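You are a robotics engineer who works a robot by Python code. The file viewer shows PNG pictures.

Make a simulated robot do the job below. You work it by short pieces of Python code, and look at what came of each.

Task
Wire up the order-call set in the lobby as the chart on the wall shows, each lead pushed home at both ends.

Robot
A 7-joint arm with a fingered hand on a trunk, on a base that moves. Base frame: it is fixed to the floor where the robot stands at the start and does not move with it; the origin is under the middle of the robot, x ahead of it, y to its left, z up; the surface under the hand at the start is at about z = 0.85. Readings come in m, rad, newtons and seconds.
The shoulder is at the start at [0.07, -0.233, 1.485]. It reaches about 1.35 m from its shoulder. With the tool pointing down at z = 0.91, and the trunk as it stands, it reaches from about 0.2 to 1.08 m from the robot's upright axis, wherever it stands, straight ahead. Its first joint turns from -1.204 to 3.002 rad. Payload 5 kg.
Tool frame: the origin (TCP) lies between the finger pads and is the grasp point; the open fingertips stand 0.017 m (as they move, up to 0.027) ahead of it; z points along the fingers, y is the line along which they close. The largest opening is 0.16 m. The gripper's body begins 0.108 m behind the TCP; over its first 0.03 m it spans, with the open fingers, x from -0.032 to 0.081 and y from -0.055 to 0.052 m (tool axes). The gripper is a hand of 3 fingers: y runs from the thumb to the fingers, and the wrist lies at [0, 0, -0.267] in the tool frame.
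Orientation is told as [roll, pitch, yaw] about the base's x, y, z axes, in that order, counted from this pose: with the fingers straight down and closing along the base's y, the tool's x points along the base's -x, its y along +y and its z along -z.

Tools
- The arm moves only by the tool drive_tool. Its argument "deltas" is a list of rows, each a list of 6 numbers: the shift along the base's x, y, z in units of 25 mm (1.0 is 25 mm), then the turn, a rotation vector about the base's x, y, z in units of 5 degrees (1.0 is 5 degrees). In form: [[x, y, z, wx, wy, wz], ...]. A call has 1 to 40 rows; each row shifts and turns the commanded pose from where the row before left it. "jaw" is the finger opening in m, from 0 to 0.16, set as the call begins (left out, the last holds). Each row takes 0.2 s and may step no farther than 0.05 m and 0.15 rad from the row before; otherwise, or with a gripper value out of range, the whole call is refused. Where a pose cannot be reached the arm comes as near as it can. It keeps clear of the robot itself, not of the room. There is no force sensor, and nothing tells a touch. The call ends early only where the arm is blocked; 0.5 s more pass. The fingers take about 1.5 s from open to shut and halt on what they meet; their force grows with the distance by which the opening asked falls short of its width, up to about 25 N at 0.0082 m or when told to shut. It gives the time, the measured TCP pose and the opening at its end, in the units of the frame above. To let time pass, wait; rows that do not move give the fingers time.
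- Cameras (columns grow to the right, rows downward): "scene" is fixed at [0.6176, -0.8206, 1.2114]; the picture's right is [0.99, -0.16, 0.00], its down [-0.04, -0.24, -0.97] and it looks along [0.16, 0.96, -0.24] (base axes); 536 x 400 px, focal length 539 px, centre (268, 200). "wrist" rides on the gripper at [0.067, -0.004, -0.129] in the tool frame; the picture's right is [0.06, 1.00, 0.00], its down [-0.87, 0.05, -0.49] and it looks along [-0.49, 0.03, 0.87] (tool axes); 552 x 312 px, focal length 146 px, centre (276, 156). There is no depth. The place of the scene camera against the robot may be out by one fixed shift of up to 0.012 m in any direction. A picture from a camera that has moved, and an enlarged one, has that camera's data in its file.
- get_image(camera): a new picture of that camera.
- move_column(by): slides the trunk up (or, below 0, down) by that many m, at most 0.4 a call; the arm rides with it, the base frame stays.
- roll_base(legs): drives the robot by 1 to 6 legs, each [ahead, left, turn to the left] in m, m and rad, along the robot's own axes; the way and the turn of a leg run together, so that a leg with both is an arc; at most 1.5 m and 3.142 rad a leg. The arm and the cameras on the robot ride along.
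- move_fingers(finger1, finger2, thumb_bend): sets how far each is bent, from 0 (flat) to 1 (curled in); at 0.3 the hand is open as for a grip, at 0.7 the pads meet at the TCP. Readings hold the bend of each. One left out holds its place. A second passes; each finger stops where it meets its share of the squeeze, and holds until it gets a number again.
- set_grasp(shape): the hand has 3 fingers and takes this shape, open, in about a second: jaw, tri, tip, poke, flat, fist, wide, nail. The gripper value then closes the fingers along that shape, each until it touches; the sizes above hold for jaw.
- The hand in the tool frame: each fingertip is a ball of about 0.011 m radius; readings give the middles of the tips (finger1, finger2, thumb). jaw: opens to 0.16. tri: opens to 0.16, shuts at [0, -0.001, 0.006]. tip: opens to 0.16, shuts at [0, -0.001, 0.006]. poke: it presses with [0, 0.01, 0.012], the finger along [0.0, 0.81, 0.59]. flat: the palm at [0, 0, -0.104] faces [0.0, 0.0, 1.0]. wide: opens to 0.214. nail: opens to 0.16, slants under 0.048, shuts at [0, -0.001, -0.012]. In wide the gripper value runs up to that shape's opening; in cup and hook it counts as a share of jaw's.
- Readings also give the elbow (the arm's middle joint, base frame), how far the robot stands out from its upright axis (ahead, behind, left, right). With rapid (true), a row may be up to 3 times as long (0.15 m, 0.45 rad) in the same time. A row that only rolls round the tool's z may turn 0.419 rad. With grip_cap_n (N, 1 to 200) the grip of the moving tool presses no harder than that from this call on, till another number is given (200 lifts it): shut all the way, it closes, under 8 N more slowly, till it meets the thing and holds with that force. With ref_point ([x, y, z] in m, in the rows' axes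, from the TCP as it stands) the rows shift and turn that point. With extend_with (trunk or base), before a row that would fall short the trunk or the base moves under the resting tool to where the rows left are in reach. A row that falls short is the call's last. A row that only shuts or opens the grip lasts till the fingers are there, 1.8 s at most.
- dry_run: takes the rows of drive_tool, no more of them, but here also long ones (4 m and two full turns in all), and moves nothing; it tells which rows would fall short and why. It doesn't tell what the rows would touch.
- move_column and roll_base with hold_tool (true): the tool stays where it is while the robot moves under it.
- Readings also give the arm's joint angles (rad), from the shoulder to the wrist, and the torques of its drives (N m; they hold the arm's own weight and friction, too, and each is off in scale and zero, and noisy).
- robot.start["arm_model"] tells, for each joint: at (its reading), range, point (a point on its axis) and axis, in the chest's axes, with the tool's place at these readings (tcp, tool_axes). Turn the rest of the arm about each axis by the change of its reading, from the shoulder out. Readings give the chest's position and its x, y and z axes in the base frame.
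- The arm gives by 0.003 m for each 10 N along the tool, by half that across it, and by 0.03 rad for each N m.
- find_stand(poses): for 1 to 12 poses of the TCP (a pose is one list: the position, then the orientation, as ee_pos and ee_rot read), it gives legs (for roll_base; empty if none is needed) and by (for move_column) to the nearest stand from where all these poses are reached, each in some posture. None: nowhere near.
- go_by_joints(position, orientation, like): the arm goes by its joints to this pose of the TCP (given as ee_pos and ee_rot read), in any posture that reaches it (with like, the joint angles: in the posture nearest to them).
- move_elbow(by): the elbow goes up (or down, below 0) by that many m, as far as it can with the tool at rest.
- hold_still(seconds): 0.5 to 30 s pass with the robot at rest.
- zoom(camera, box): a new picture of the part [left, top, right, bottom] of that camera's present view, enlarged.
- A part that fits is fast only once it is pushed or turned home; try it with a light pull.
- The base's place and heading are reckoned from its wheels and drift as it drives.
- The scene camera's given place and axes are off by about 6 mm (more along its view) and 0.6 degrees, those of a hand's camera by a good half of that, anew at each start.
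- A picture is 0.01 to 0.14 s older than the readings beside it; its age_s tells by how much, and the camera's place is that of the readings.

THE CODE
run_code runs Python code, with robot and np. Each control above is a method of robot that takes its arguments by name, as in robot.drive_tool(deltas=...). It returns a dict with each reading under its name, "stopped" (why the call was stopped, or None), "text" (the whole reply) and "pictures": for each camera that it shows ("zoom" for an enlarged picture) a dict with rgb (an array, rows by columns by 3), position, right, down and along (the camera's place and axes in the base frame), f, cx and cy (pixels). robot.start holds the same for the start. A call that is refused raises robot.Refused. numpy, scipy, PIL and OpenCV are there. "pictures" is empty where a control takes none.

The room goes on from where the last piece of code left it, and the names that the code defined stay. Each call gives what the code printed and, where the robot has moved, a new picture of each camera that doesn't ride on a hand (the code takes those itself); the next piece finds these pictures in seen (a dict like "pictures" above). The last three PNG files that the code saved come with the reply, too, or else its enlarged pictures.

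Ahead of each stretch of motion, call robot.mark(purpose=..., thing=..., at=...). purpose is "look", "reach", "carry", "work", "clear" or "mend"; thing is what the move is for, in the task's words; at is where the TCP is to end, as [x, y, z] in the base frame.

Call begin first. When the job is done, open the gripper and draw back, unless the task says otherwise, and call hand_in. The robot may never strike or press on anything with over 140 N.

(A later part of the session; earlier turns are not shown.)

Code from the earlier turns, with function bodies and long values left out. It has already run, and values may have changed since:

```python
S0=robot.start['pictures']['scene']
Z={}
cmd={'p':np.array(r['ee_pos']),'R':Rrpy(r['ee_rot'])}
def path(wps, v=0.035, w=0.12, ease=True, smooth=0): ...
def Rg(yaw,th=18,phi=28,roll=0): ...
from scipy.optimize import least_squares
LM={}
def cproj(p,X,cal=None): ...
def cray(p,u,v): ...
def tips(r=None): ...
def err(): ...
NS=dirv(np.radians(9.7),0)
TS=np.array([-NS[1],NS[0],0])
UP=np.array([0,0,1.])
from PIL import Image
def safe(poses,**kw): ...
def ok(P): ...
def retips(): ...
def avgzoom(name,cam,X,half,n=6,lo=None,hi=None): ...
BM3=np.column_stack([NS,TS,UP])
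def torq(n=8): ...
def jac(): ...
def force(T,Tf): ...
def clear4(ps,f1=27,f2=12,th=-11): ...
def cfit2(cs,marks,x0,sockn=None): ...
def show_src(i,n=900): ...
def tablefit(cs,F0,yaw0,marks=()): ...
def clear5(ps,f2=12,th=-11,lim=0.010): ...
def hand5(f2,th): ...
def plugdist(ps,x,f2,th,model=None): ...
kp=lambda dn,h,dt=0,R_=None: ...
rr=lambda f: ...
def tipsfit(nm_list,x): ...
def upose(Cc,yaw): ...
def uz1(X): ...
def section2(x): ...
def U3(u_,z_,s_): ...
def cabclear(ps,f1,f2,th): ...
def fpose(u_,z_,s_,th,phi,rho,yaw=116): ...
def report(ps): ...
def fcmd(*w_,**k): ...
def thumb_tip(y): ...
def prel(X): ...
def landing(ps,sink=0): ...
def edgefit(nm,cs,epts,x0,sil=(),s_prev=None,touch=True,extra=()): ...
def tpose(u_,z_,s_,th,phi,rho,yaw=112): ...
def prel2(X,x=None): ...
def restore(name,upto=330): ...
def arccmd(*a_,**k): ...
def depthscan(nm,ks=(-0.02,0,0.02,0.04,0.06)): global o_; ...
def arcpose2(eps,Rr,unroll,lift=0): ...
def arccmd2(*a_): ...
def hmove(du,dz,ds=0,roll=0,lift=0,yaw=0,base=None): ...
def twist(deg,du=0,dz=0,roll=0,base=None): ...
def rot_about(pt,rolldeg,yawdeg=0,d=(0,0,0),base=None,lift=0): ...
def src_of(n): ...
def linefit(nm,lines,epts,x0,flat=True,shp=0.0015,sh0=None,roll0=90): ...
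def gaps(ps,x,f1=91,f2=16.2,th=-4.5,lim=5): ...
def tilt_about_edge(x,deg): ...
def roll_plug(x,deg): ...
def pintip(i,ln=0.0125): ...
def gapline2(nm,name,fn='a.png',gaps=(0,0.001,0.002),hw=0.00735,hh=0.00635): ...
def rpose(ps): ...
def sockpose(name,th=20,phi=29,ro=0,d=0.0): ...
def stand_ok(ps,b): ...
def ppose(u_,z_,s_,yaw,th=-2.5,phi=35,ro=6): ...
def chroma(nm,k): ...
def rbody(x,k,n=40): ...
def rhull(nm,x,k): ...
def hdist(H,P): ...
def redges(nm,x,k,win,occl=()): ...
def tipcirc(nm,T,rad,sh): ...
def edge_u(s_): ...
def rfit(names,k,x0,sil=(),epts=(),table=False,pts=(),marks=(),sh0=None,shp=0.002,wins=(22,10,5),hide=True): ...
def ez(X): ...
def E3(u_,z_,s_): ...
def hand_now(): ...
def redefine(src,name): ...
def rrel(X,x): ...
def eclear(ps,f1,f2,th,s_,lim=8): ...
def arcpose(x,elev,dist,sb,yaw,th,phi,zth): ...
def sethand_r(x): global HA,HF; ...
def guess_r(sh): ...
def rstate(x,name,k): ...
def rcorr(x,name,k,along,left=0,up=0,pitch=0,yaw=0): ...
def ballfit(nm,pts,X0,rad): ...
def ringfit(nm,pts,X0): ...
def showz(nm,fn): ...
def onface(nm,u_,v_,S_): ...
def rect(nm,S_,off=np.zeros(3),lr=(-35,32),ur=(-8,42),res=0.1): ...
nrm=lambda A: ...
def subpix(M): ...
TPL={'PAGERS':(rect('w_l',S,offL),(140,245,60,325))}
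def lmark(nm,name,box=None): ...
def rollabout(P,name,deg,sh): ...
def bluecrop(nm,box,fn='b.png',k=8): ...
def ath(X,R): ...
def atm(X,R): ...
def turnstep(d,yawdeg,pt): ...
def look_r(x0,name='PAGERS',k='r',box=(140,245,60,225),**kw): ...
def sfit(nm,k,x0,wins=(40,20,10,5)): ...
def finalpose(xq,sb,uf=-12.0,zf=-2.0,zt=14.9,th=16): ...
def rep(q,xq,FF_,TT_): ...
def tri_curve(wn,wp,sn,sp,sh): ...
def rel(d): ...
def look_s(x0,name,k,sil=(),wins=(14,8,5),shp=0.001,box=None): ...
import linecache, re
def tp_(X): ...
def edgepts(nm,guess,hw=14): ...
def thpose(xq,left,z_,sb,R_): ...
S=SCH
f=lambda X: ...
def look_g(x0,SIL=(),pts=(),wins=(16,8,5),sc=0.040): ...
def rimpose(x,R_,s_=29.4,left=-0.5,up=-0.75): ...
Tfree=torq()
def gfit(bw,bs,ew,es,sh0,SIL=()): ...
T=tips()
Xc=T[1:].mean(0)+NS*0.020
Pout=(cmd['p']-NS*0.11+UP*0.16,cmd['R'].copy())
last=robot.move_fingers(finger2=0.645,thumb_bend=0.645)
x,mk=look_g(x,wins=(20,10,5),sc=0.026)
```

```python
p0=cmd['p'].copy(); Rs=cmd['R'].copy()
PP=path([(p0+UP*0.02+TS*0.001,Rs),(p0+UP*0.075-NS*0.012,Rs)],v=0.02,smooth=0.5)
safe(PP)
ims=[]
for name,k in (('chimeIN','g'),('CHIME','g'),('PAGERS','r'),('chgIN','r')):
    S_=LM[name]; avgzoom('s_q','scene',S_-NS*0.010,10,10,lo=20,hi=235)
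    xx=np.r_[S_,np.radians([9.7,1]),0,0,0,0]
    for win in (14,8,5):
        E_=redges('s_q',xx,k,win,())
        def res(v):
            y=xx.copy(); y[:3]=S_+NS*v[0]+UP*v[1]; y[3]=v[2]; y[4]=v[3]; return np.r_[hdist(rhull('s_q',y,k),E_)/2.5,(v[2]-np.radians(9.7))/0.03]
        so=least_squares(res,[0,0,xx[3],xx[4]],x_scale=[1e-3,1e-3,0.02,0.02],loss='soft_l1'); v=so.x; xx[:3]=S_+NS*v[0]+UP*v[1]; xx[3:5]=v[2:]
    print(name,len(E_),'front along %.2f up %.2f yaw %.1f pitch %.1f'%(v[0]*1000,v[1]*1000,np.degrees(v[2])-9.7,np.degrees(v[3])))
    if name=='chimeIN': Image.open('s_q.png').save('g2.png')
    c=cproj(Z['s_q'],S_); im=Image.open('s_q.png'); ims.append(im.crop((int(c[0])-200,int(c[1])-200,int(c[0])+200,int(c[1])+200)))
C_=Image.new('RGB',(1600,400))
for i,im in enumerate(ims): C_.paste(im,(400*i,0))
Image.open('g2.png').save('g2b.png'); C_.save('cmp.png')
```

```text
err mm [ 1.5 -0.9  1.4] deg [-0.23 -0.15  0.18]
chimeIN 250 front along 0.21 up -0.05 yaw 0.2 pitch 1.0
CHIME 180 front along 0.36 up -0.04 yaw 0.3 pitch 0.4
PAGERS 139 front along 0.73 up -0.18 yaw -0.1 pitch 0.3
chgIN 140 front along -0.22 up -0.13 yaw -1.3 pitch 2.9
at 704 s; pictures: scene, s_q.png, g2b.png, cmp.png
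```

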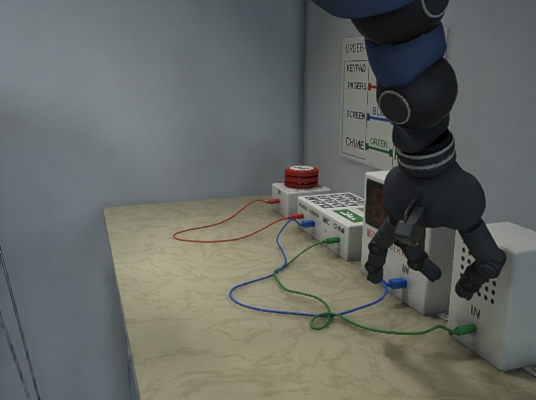

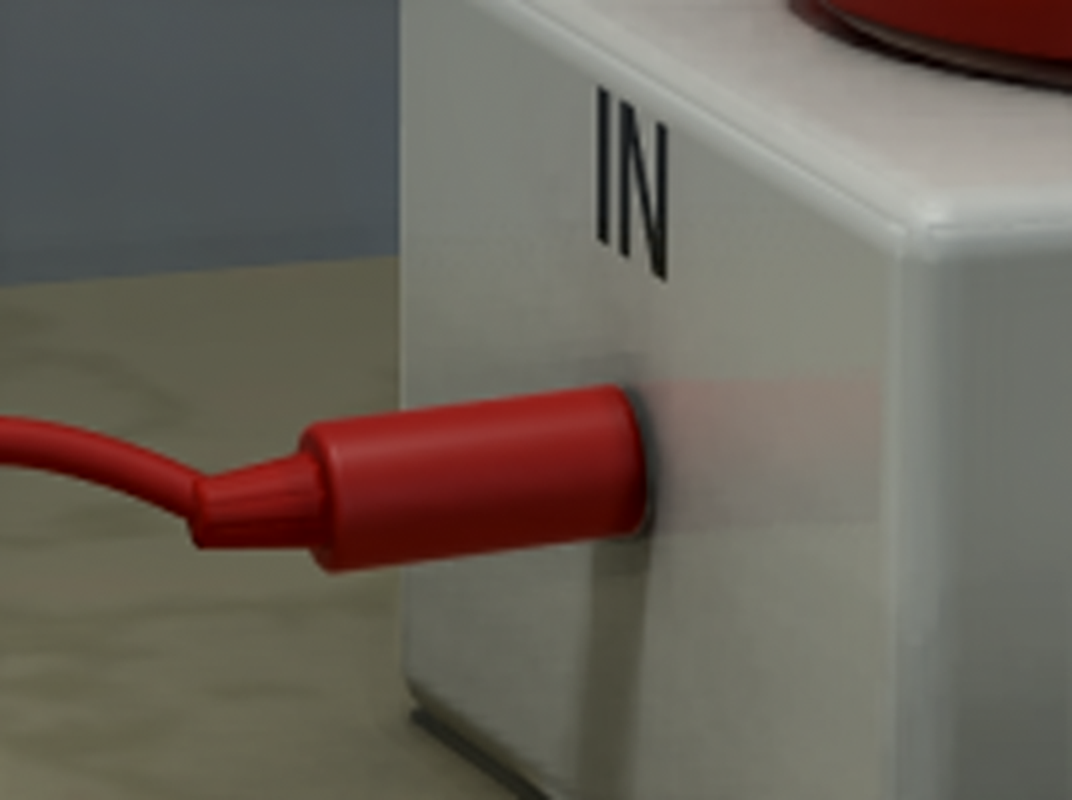

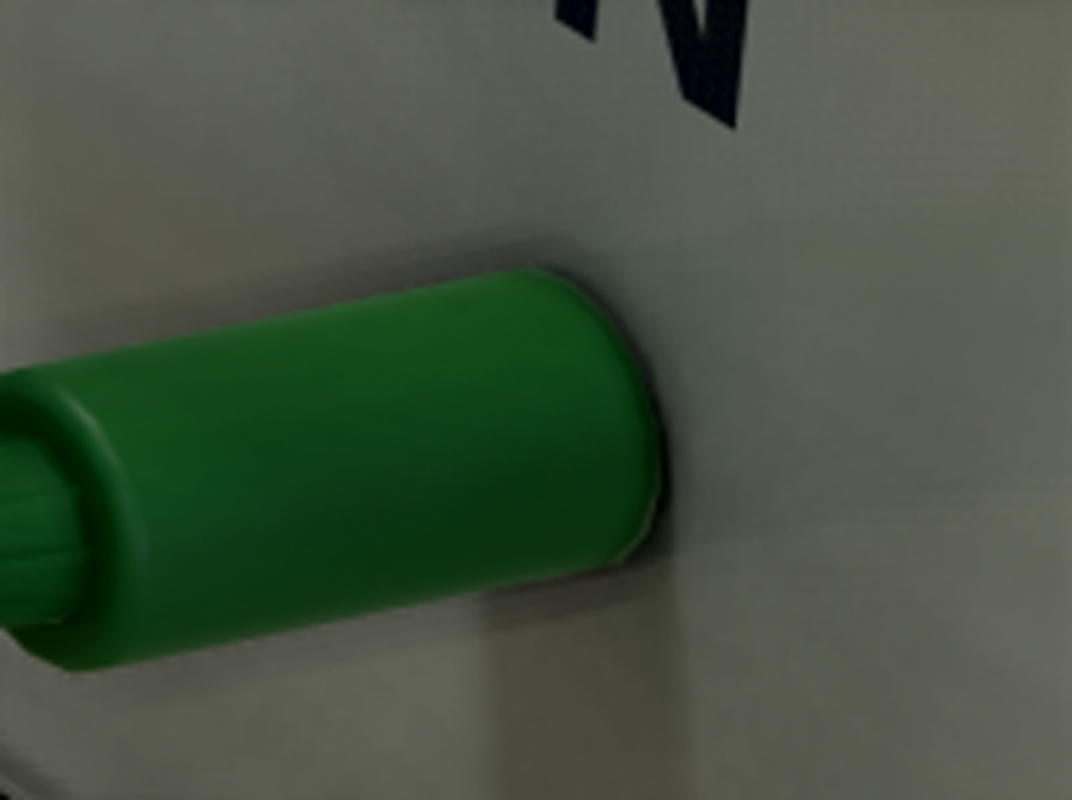

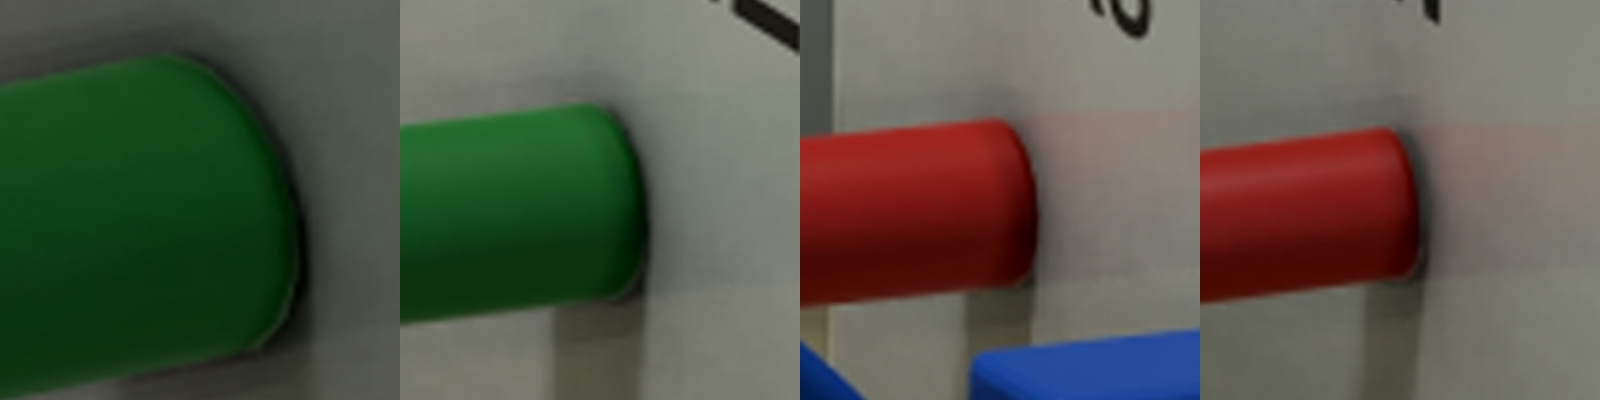

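```python
p0=cmd['p'].copy(); Rs=cmd['R'].copy()
print(clear4((p0-NS*0.010,Rs),90,22,-24),clear4((p0+NS*0.008,Rs),90,22,-24))
W=[(p0-NS*0.07+UP*0.03,Rs),(p0-NS*0.30+UP*0.17+TS*0.03,Rg(9.7,6,25,3))]
PP=path(W,v=0.035,w=0.08,smooth=1.0,ease=False); PP=PP[:-1]+[((PP[-2][0]+2*PP[-1][0])/3,PP[-1][1]),PP[-1]]; print(len(PP),ok(PP))
robot.mark(purpose='clear',thing='order-call set',at=[float(v) for v in W[-1][0]])
safe(PP,jaw=0.16); print(last['ee_pos'],last['finger_gap'],last['bend'],last['stopped'])
avgzoom('f_key','scene',np.array([0.885,0.30,0.895]),62,6)
avgzoom('f_scr','scene',np.array([0.965,-0.15,0.895]),85,6)
avgzoom('f_chart','scene',np.array([1.03,0.22,1.17]),85,3)
```

```text
{'top': (85.2, 'f1N')} {'top': (85.2, 'f1N')}
11 OK
err mm [-0.2 -1.9  1.2] deg [-0.36 -0.32  0.25]
[0.6374, -0.2665, 1.1303] 0.1602 [0.3, 0.3, 0.29] None
at 706 s; pictures: scene, f_key.png, f_scr.png, f_chart.png
```

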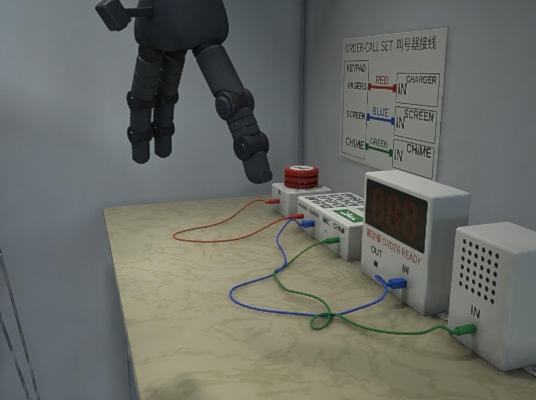

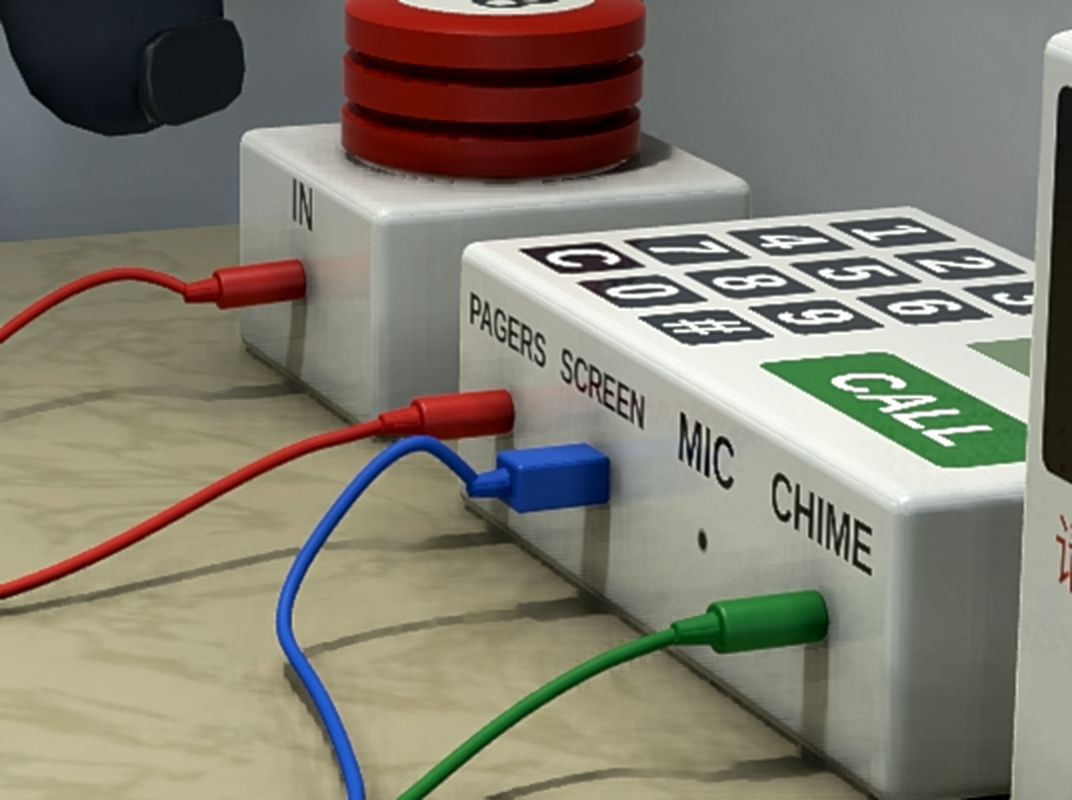

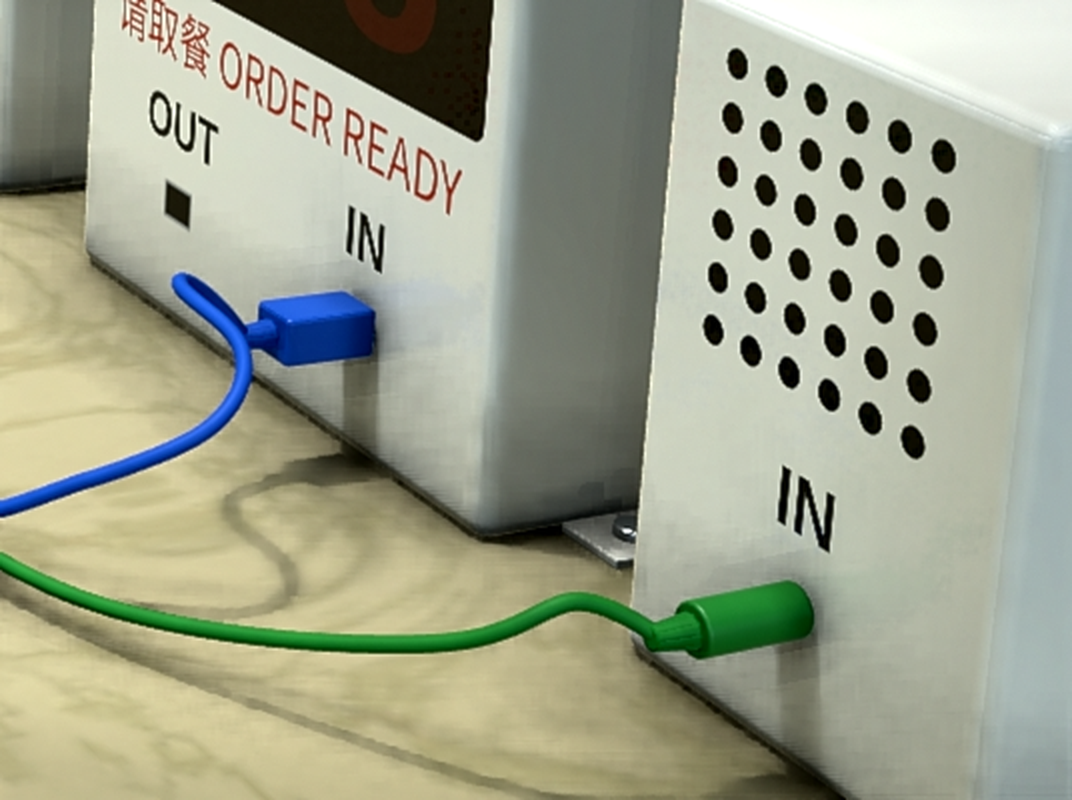

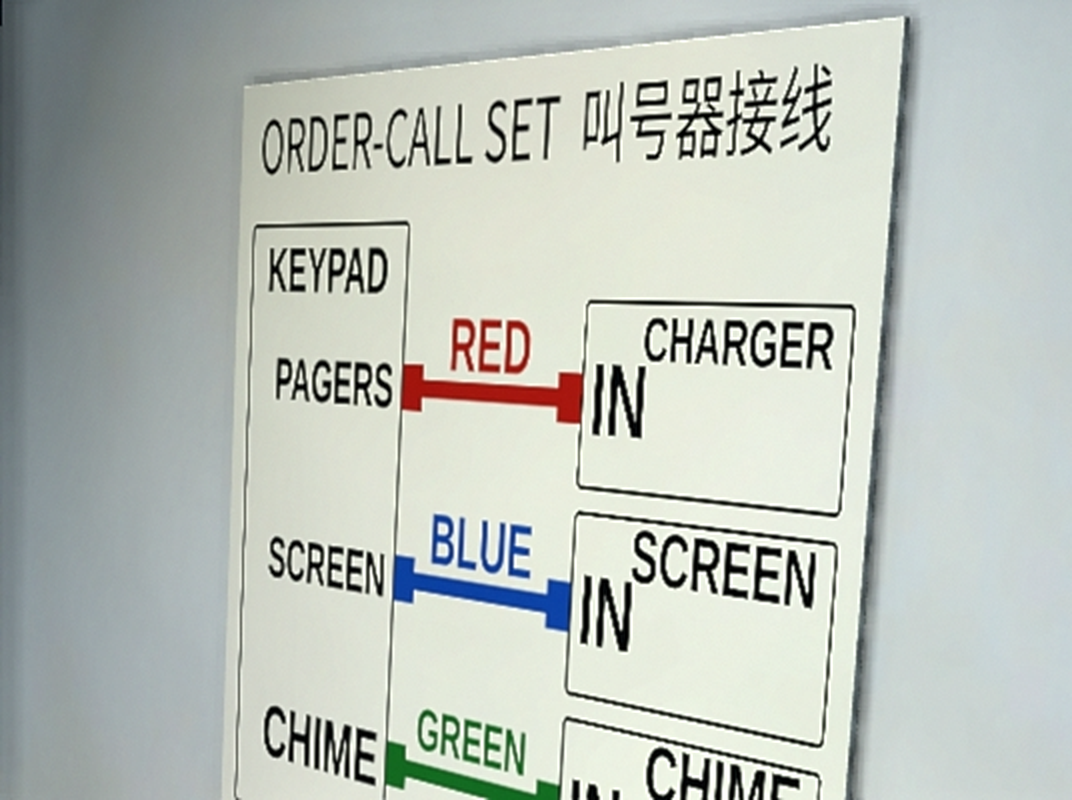

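```python
avgzoom('f_b1','scene',LM['SCREEN']-NS*0.008,10,10,lo=20,hi=235)
avgzoom('f_b2','scene',LM['scrIN']-NS*0.008,10,10,lo=20,hi=235)
```

```text
at 706 s; pictures: f_b1.png, f_b2.png
```

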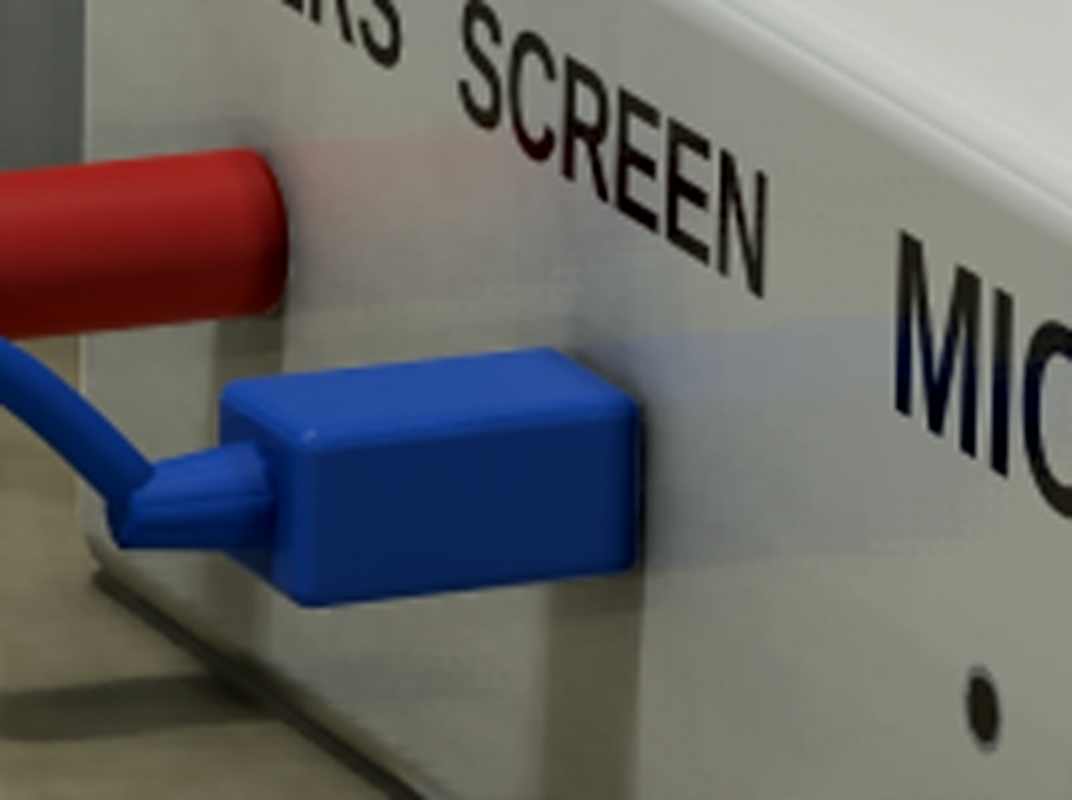

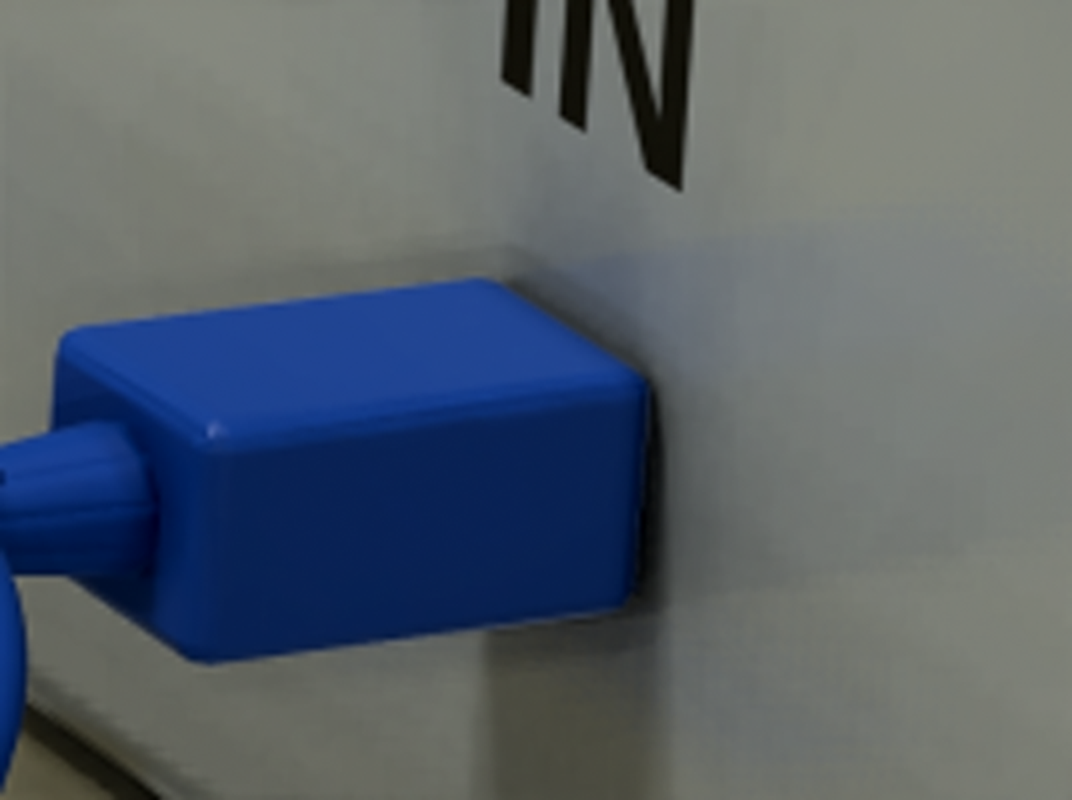

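```python
Xb=LM['scrIN']-NS*0.012; cand=[]
for k,v in Z.items():
    try:
        if np.linalg.norm(np.array(v['position'])-np.array(S0['position']))>0.02: continue
        c=cproj(v,Xb)/2; A=np.asarray(v['rgb']).astype(float)
        if 10<c[0]<A.shape[1]-10 and 10<c[1]<A.shape[0]-10:
            px=A[int(c[1]),int(c[0])]
            if px[2]>px[0]+25: cand.append(k); print(k,round(float(v['f'])),px.round())
    except Exception as ex: pass
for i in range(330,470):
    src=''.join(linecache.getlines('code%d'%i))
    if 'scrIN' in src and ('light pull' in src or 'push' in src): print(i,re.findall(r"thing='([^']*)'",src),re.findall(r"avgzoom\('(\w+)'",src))
```

```text
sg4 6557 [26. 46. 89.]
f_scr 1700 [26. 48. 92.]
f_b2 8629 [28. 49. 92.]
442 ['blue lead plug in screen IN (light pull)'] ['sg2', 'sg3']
at 706 s; pictures: none, as the robot has not moved
```

```python
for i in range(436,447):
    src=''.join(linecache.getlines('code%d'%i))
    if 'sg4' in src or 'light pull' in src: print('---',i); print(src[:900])
def blueq(nm):
    A=np.asarray(Z[nm]['rgb']).astype(float); m=(A[...,2]-A[...,0])>35
    c=cproj(Z[nm],LM['scrIN']-NS*0.001-TS*0.0063)/2; r=int(c[1]); cols=np.nonzero(m[r-5:r+6,int(c[0])-80:int(c[0])+40].mean(0)>0.5)[0]; u=(cols.max()+1+int(c[0])-80)*2
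    o0,D=cray(Z[nm],u,r*2); X=o0+D*(((LM['scrIN']-TS*0.0063)-o0)@TS)/(D@TS); return np.round((X-LM['scrIN'])@BM3*1000,2)
print(blueq('sg4'),blueq('f_b2'))
A=np.asarray(Z['sg4']['rgb']); Image.fromarray(np.clip((A-20)/215*255,0,255).astype(np.uint8)).resize((1072,800),Image.LANCZOS).save('c.png')
```

```text
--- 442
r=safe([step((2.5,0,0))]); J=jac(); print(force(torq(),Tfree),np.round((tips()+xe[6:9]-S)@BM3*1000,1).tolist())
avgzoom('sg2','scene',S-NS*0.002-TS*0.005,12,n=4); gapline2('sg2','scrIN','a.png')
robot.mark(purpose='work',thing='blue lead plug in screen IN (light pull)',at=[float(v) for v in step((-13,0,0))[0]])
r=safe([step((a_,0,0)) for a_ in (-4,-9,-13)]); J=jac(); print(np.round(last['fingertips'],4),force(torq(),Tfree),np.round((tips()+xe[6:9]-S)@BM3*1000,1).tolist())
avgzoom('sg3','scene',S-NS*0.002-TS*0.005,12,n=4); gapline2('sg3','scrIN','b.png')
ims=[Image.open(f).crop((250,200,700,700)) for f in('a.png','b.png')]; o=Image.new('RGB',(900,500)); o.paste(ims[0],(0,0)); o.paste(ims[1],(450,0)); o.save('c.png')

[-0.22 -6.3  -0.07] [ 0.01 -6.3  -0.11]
at 706 s; pictures: c.png
```

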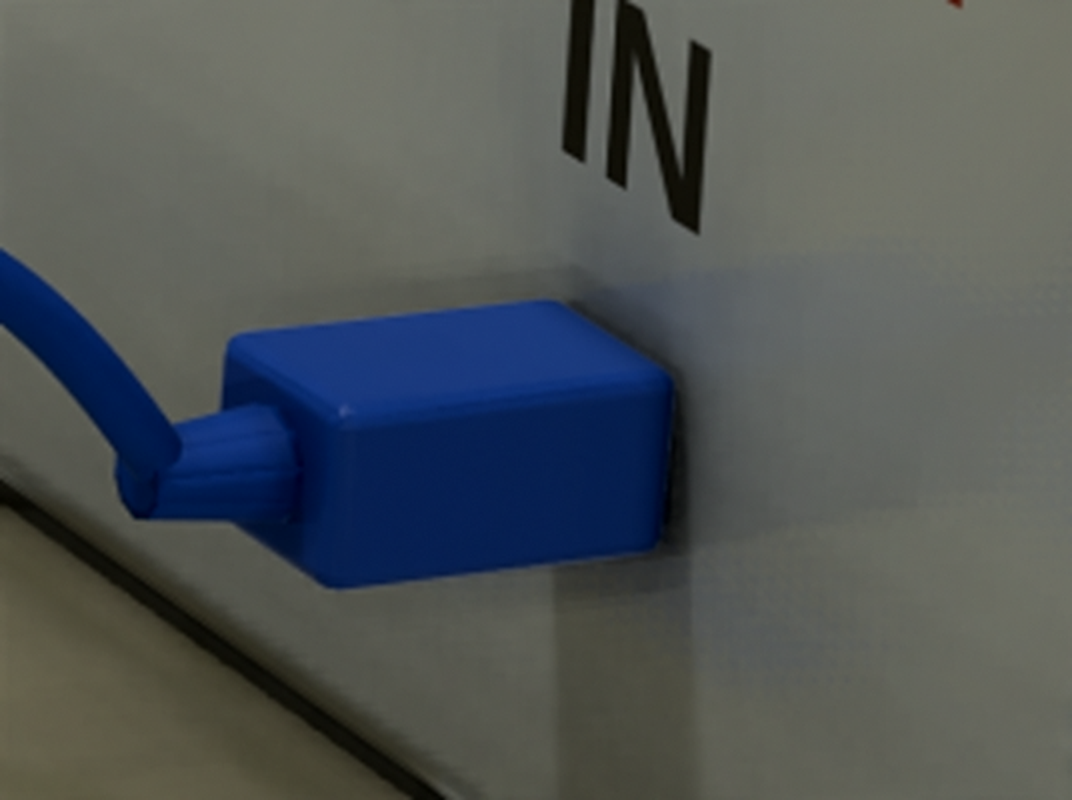

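Request:
hand_in()

```text
Handed in.
```

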